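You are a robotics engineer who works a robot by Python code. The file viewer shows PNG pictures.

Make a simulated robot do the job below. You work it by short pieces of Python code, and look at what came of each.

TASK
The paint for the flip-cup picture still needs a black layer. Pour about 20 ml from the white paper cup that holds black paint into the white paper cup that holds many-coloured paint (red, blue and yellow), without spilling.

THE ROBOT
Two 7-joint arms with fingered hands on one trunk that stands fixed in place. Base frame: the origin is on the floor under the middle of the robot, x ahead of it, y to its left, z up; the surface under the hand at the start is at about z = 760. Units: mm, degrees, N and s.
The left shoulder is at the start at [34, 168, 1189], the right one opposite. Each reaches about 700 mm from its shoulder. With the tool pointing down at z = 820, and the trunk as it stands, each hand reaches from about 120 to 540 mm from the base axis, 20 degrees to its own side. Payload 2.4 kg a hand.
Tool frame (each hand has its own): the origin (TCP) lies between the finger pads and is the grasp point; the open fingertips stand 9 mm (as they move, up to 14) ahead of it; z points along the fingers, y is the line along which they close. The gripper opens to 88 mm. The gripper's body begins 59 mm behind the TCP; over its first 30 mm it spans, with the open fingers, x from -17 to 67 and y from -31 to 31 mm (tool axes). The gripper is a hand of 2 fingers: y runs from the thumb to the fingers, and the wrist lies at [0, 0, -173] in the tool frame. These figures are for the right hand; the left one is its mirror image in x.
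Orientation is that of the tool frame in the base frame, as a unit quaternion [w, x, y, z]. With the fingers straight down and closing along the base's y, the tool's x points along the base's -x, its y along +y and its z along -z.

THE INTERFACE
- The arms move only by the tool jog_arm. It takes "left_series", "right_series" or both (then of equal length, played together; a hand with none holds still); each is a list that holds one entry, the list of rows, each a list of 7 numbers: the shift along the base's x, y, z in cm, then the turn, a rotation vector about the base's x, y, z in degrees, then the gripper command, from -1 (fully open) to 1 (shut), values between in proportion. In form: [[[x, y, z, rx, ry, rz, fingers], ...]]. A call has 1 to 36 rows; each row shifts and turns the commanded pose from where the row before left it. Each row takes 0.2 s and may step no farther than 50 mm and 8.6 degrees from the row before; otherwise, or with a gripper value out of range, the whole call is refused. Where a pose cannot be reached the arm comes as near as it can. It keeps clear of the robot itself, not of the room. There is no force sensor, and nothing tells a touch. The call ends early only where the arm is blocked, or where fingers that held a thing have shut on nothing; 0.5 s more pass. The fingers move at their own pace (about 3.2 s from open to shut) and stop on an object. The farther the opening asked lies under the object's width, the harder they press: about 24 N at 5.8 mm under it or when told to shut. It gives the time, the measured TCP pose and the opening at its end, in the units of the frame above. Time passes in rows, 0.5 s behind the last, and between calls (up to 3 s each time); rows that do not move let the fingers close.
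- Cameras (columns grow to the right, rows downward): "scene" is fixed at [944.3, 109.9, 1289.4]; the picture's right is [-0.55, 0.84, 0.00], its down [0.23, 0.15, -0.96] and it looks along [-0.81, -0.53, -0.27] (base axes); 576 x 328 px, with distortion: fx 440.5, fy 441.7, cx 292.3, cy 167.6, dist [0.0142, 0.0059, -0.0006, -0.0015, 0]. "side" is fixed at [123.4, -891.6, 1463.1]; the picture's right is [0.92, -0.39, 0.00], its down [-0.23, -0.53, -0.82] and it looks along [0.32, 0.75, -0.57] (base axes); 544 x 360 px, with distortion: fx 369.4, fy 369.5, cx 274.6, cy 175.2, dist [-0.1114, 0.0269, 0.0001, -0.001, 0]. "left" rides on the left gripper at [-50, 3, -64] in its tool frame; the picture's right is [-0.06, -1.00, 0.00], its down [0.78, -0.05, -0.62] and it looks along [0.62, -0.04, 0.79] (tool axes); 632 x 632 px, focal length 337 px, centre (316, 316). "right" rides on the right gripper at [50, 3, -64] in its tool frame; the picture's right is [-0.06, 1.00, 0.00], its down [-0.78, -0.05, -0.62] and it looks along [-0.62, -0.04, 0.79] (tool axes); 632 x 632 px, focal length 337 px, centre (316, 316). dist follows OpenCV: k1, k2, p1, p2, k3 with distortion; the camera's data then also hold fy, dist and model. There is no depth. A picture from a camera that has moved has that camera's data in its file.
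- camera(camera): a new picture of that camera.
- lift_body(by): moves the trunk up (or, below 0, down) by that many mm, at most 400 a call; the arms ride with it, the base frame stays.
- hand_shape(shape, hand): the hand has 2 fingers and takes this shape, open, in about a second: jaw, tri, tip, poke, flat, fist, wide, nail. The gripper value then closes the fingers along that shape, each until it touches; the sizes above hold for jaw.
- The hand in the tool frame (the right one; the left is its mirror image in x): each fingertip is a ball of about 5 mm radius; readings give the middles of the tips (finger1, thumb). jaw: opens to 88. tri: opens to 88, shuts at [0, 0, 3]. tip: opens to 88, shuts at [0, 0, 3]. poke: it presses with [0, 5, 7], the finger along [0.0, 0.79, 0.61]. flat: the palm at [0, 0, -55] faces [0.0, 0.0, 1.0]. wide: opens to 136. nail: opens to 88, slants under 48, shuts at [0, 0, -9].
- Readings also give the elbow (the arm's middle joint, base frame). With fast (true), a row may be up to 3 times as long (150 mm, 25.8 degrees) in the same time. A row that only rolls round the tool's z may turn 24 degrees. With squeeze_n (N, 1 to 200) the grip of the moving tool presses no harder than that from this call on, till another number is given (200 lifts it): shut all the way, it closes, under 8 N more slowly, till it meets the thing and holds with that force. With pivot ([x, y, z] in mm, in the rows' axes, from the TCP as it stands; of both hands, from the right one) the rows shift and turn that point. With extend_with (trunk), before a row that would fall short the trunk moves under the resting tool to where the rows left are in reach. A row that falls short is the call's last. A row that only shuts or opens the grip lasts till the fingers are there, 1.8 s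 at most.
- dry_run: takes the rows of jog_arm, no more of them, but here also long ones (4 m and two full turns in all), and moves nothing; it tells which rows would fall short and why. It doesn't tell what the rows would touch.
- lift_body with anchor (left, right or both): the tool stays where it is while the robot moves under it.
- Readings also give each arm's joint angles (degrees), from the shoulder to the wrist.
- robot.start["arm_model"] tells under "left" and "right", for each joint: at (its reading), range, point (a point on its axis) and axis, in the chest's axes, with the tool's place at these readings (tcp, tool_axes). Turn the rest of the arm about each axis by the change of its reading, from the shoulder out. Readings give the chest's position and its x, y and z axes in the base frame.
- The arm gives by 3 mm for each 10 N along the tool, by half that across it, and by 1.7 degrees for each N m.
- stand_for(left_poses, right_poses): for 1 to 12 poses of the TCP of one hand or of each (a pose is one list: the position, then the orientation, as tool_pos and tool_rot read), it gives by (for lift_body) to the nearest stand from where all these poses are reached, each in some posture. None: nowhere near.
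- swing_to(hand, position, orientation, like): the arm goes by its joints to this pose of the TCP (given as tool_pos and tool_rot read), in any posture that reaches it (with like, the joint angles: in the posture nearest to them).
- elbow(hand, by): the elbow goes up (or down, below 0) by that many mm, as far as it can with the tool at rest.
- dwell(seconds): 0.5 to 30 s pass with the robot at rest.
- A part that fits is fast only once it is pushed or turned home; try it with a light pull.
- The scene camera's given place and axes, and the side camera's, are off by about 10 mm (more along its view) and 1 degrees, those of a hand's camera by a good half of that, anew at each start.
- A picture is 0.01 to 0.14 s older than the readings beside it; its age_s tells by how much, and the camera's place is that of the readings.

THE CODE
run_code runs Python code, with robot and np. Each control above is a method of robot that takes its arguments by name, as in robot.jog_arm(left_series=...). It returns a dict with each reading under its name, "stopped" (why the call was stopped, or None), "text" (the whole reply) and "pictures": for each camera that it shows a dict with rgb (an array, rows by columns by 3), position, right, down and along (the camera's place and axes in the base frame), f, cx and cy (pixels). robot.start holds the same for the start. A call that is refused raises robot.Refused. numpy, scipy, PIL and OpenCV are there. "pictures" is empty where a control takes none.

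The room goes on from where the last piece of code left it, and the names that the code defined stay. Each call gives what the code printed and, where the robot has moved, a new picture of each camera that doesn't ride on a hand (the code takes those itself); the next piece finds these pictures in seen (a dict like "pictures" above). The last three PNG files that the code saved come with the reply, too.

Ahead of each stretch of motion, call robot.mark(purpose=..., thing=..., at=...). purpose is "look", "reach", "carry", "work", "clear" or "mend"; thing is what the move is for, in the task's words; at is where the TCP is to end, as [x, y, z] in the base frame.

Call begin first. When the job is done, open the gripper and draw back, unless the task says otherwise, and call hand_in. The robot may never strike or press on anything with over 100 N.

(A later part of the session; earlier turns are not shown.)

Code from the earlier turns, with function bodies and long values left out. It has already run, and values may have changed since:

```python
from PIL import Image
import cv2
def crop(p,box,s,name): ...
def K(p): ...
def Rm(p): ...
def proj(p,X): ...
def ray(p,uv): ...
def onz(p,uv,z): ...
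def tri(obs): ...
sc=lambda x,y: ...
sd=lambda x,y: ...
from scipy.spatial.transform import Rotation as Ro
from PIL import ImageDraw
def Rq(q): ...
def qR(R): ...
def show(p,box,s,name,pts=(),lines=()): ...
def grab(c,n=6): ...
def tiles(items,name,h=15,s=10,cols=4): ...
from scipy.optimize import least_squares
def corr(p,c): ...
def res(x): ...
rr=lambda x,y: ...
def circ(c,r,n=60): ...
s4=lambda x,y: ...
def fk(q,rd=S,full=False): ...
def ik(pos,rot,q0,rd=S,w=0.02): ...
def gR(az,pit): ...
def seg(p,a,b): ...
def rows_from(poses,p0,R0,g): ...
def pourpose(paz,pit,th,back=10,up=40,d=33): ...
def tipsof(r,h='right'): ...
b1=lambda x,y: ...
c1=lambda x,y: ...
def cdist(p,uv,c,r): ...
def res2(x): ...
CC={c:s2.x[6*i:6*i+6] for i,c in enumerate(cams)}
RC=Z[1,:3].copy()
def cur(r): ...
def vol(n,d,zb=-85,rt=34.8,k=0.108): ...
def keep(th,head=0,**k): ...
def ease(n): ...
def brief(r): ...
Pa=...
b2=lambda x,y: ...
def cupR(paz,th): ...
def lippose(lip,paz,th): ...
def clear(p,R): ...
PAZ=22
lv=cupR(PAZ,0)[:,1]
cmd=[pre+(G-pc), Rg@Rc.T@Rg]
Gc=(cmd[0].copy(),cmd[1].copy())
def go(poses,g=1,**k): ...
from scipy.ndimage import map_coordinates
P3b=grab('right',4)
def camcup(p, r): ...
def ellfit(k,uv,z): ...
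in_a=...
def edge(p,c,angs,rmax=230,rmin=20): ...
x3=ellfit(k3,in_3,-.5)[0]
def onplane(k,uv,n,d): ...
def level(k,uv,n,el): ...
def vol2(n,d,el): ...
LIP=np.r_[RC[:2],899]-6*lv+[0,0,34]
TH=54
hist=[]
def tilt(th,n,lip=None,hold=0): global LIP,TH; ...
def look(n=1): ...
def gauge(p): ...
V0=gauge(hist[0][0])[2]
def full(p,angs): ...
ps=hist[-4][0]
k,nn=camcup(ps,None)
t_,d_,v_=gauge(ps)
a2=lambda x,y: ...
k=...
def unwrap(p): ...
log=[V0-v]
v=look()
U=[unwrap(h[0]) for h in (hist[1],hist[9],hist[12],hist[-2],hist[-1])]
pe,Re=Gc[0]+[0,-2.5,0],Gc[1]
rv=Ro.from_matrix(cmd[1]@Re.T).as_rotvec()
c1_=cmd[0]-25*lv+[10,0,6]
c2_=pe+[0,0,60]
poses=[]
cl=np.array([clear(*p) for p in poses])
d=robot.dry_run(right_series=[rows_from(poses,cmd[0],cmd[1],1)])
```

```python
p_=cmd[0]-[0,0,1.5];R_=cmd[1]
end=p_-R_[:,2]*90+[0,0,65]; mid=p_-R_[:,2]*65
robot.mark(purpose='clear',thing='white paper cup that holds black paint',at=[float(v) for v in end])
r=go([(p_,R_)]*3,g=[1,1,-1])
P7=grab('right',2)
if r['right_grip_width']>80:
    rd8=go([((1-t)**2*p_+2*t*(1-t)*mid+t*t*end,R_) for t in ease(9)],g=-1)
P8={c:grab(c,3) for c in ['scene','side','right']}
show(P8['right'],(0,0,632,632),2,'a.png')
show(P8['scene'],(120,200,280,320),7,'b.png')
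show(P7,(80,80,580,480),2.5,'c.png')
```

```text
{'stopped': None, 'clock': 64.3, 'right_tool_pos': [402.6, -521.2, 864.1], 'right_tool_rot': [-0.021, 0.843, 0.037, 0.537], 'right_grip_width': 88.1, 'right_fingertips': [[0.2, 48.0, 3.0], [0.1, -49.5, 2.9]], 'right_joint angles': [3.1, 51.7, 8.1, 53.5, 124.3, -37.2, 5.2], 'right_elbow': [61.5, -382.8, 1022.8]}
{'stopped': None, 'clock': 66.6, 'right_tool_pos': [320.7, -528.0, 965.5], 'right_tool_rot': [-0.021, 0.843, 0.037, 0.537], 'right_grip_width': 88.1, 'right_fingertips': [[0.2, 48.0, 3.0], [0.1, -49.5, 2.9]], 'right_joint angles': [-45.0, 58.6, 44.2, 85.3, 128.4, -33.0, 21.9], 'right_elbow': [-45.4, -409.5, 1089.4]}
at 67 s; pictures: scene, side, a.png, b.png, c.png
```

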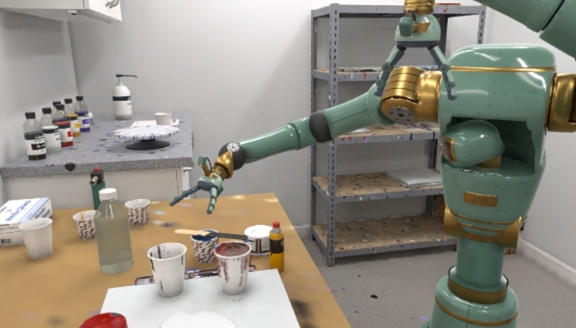

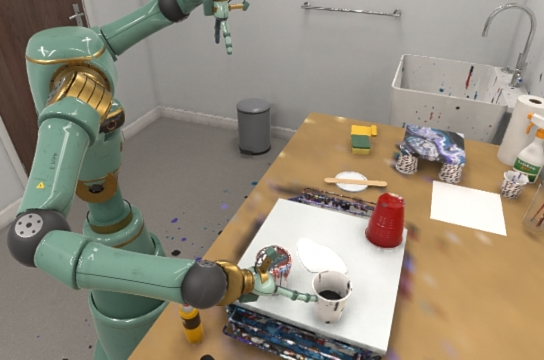

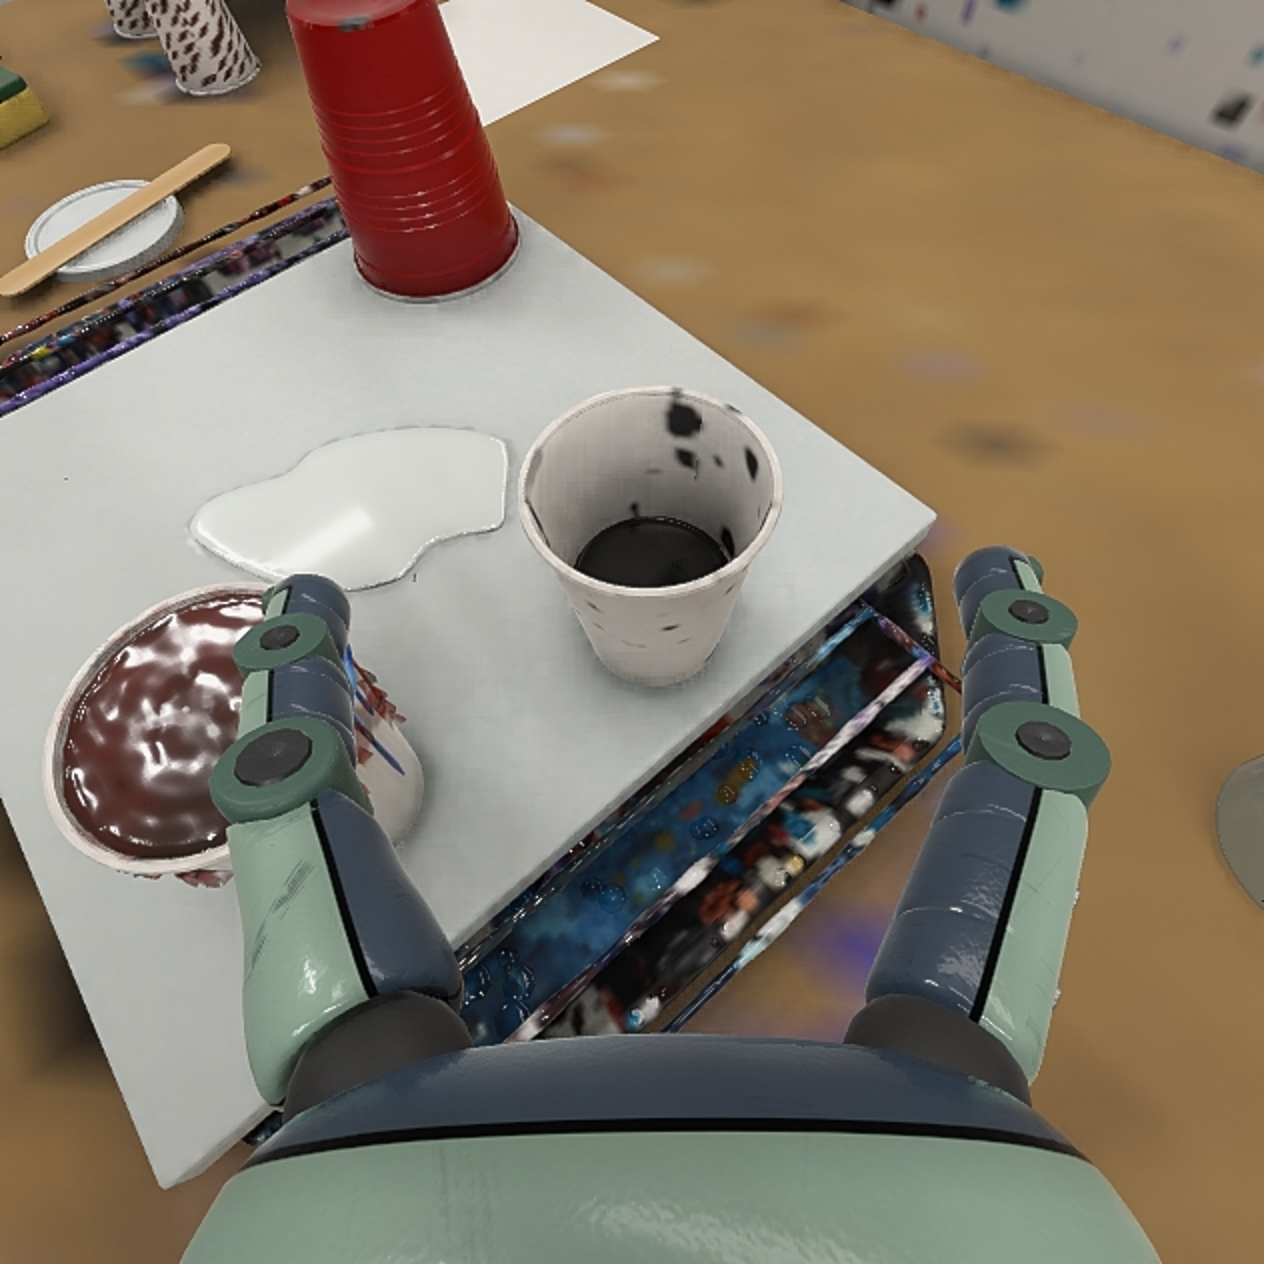

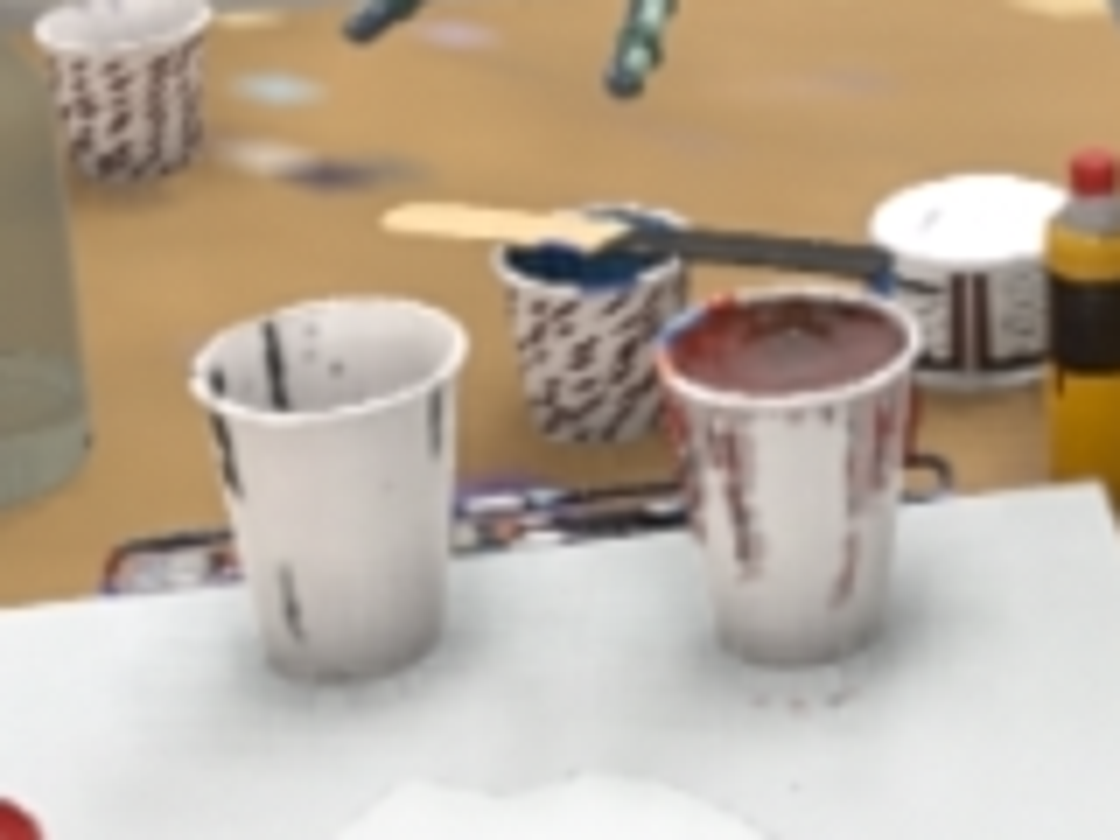

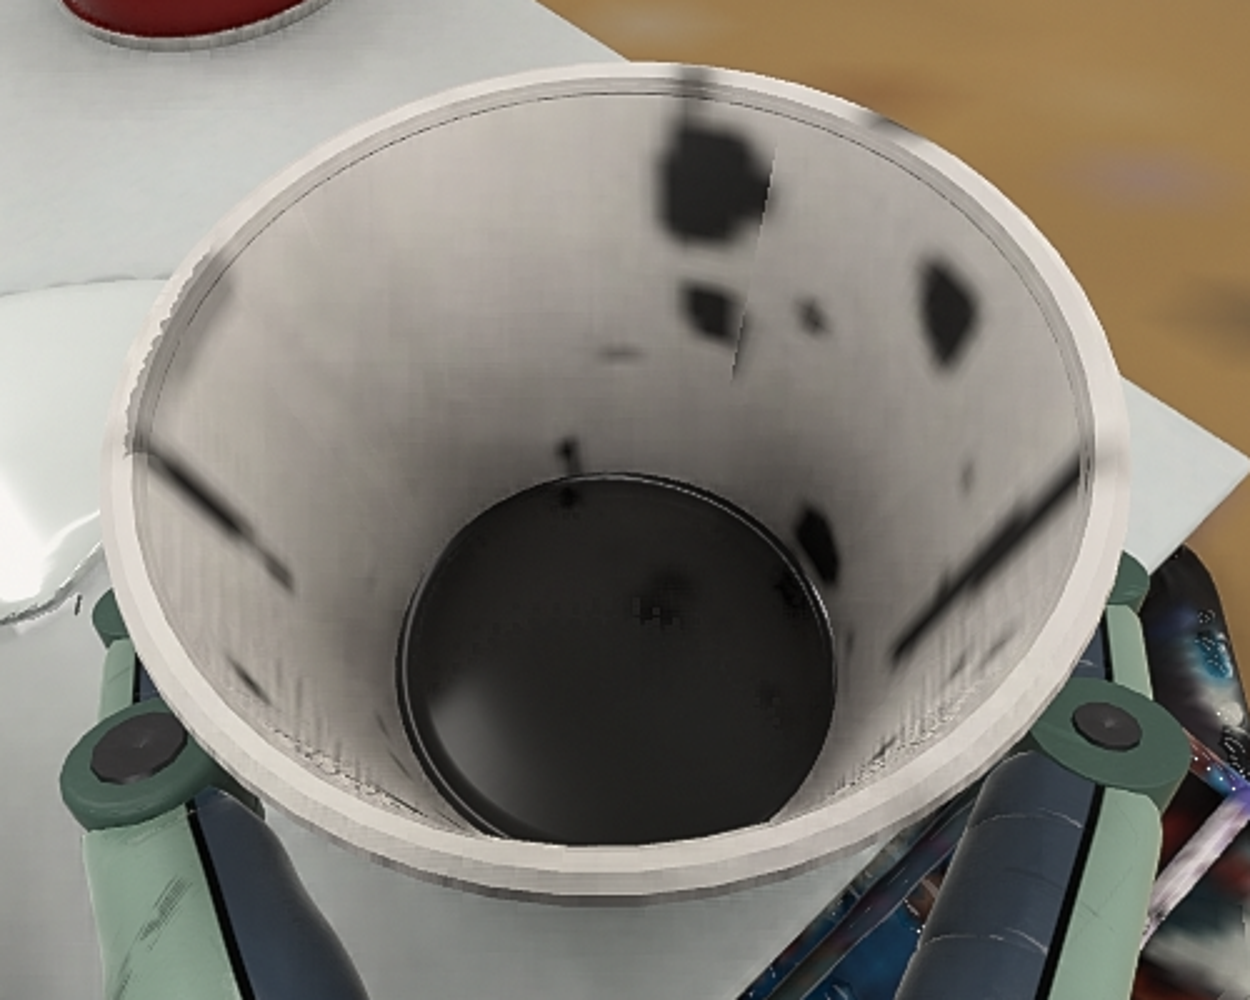

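```python
def lev(p,pts,rimpts):
    q=corr(p,CC['right'])
    def cf(uv,z):
        X=onz(q,[b2(*u) for u in uv],z)[:,:2]; return least_squares(lambda x:np.hypot(*(X-x[:2]).T)-x[2],[401,-518,33]).x
    c=cf(rimpts,898.5)
    z=least_squares(lambda z:np.hypot(*(onz(q,[b2(*u) for u in pts],z[0])[:,:2]-c[:2]).T)-(c[2]-.3+.108*(z[0]-899)),[850.]).x[0]
    return z,c
za,ca=lev(Pa,[(393,640),(640,418),(890,635)],[(170,490),(660,80),(1131,480),(650,840)])
zb_,cb=lev(P7,[(395,670),(615,472),(838,665)],[(132,490),(630,77),(1096,470),(610,846)])
print(za,zb_,ca,cb,np.pi*(35+.108*((za+zb_)/2-899))**2*(za-zb_)/1000)
```

```text
854.2371527232036 843.0286896278997 [ 402.37701959 -519.46572853   35.2979327 ] [ 400.80746728 -518.90638581   35.47458577] 30.769131926035122
at 67 s; pictures: none, as the robot has not moved
```

```python
def refine(p,uv,c,w=4,sign=1):
    g=p['rgb'].astype(float).mean(2); out=[]
    for u in np.array(uv):
        d=(u-c)/np.linalg.norm(u-c); t=np.arange(-w,w+.01,.1); P_=u+t[:,None]*d
        s_=map_coordinates(g,[P_[:,1],P_[:,0]],order=1); gr=(s_[10:]-s_[:-10])*sign
        gr=np.convolve(gr,np.ones(7)/7,'same'); out.append(P_[np.argmax(gr)+5])
    return np.array(out)
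def fitup(p,rimpts,liqpts,name,box=(80,80,580,480),sc_=2.5,angs=np.arange(-120,121,8)):
    q=corr(p,CC['right'])
    rp=np.array(rimpts)
    c=least_squares(lambda x:cdist(q,rp,x,35.2),[401,-519,898.5]).x
    z=least_squares(lambda x:cdist(q,np.array(liqpts),x[:3],x[3]),[*c[:2],850,29.5],method='trf').x
    A=np.radians(angs); ring=z[:3]+np.c_[np.cos(A),np.sin(A),0*A]*z[3]
    e=refine(p,proj(q,ring),proj(q,z[:3])[0])
    f1=least_squares(lambda x:cdist(q,e,[*c[:2],x[0]],x[1]),[850,29.5],loss='soft_l1',f_scale=.3)
    f2=least_squares(lambda x:cdist(q,e,x,34.9+.108*(x[2]-c[2])),[*c[:2],850],loss='soft_l1',f_scale=.3)
    print(name,'rim',c.round(2),'on axis: depth,r',round(c[2]-f1.x[0],2),round(f1.x[1],2),np.abs(f1.fun).mean().round(2),'| by size',(f2.x-c).round(2),np.abs(f2.fun).mean().round(2))
    im=show(q,box,sc_,None,lines=[circ(c,35.2)]); d=ImageDraw.Draw(im)
    for u in e:
        x,y=(u+.5-box[:2])*sc_; d.ellipse([x-2,y-2,x+2,y+2],fill='red')
    im.save(name)
in_7=[b2(*u) for u in [(132,490),(185,305),(310,175),(460,102),(630,77),(800,108),(955,197),(1055,318),(1096,470),(1050,640),(930,760),(790,822),(610,846),(430,812),(280,740),(178,630)]]
fitup(Pa,in_a,[b2(*u) for u in [(393,640),(640,418),(890,635),(470,480),(810,475),(485,822),(800,820)]],'a.png')
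fitup(P7,in_7,[b2(*u) for u in [(395,670),(615,472),(838,665),(470,522),(760,520),(480,828),(770,822)]],'b.png')
P9={c:grab(c,4) for c in ['scene','side','right']}
Image.fromarray(np.hstack([np.array(show(x['right'],(250,180,400,350),4,None)) for x in (P8,P9)]+[np.array(show(P9['scene'],(200,230,265,315),8,None))])).save('c.png')
```

```text
a.png rim [ 402.18 -519.65  898.4 ] on axis: depth,r 44.41 30.11 0.51 | by size [ -0.06   0.08 -44.34] 0.5
b.png rim [ 400.44 -519.18  898.53] on axis: depth,r 55.79 29.08 1.31 | by size [ -0.79   0.56 -54.48] 0.63
at 70 s; pictures: a.png, b.png, c.png
```

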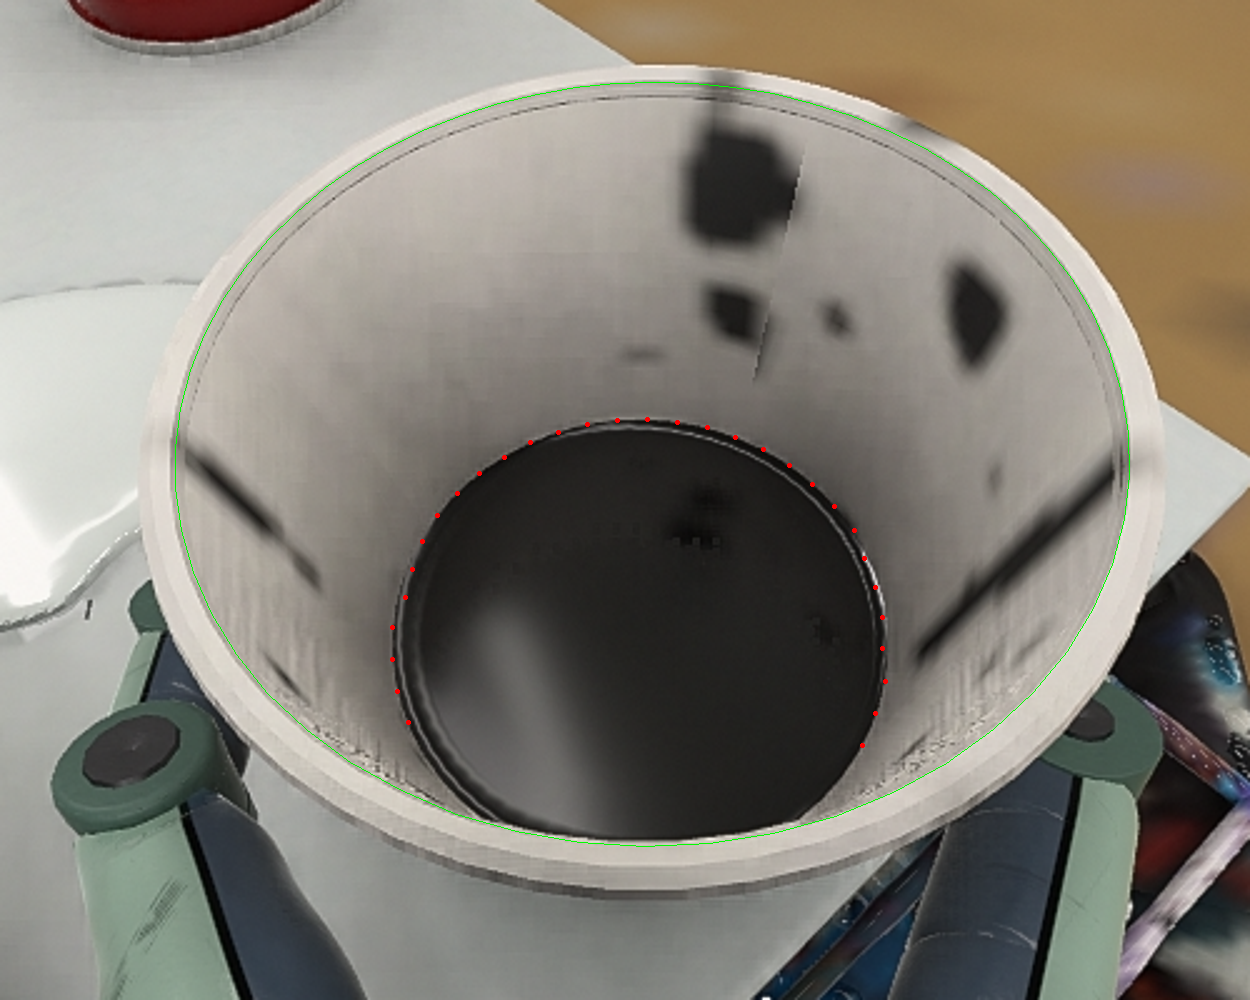

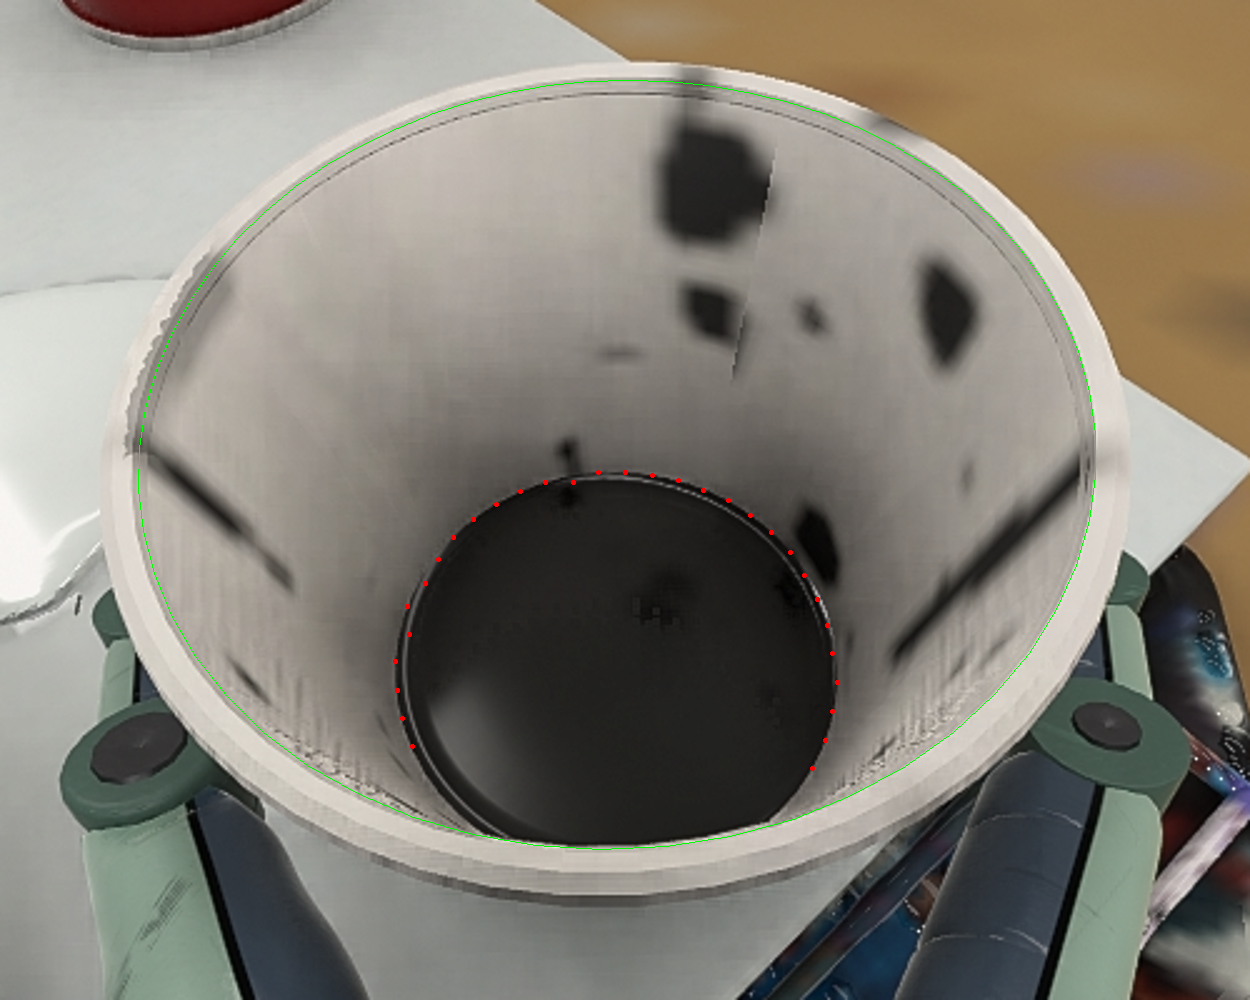

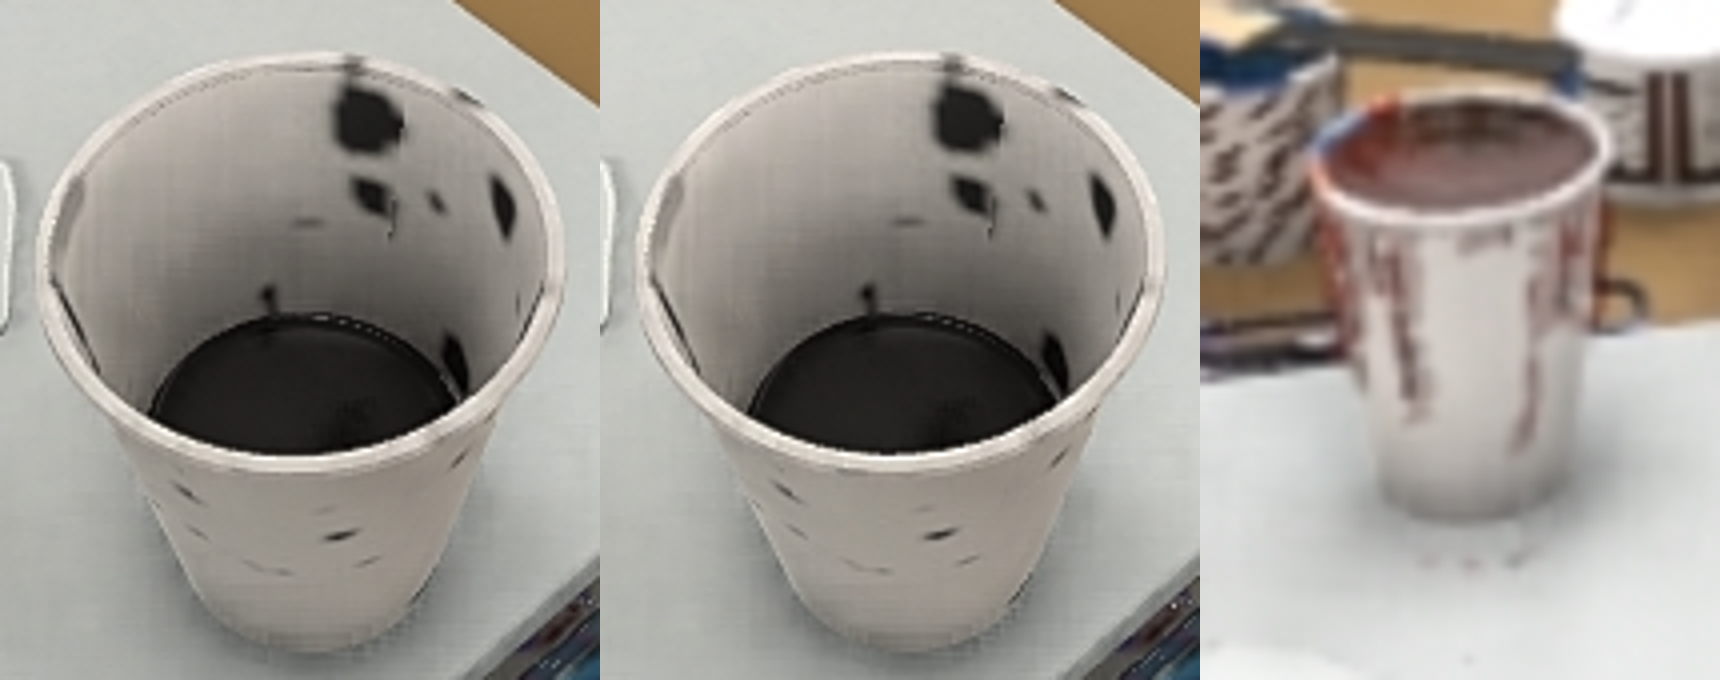

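Request:
hand_in()

```text
Handed in.
```

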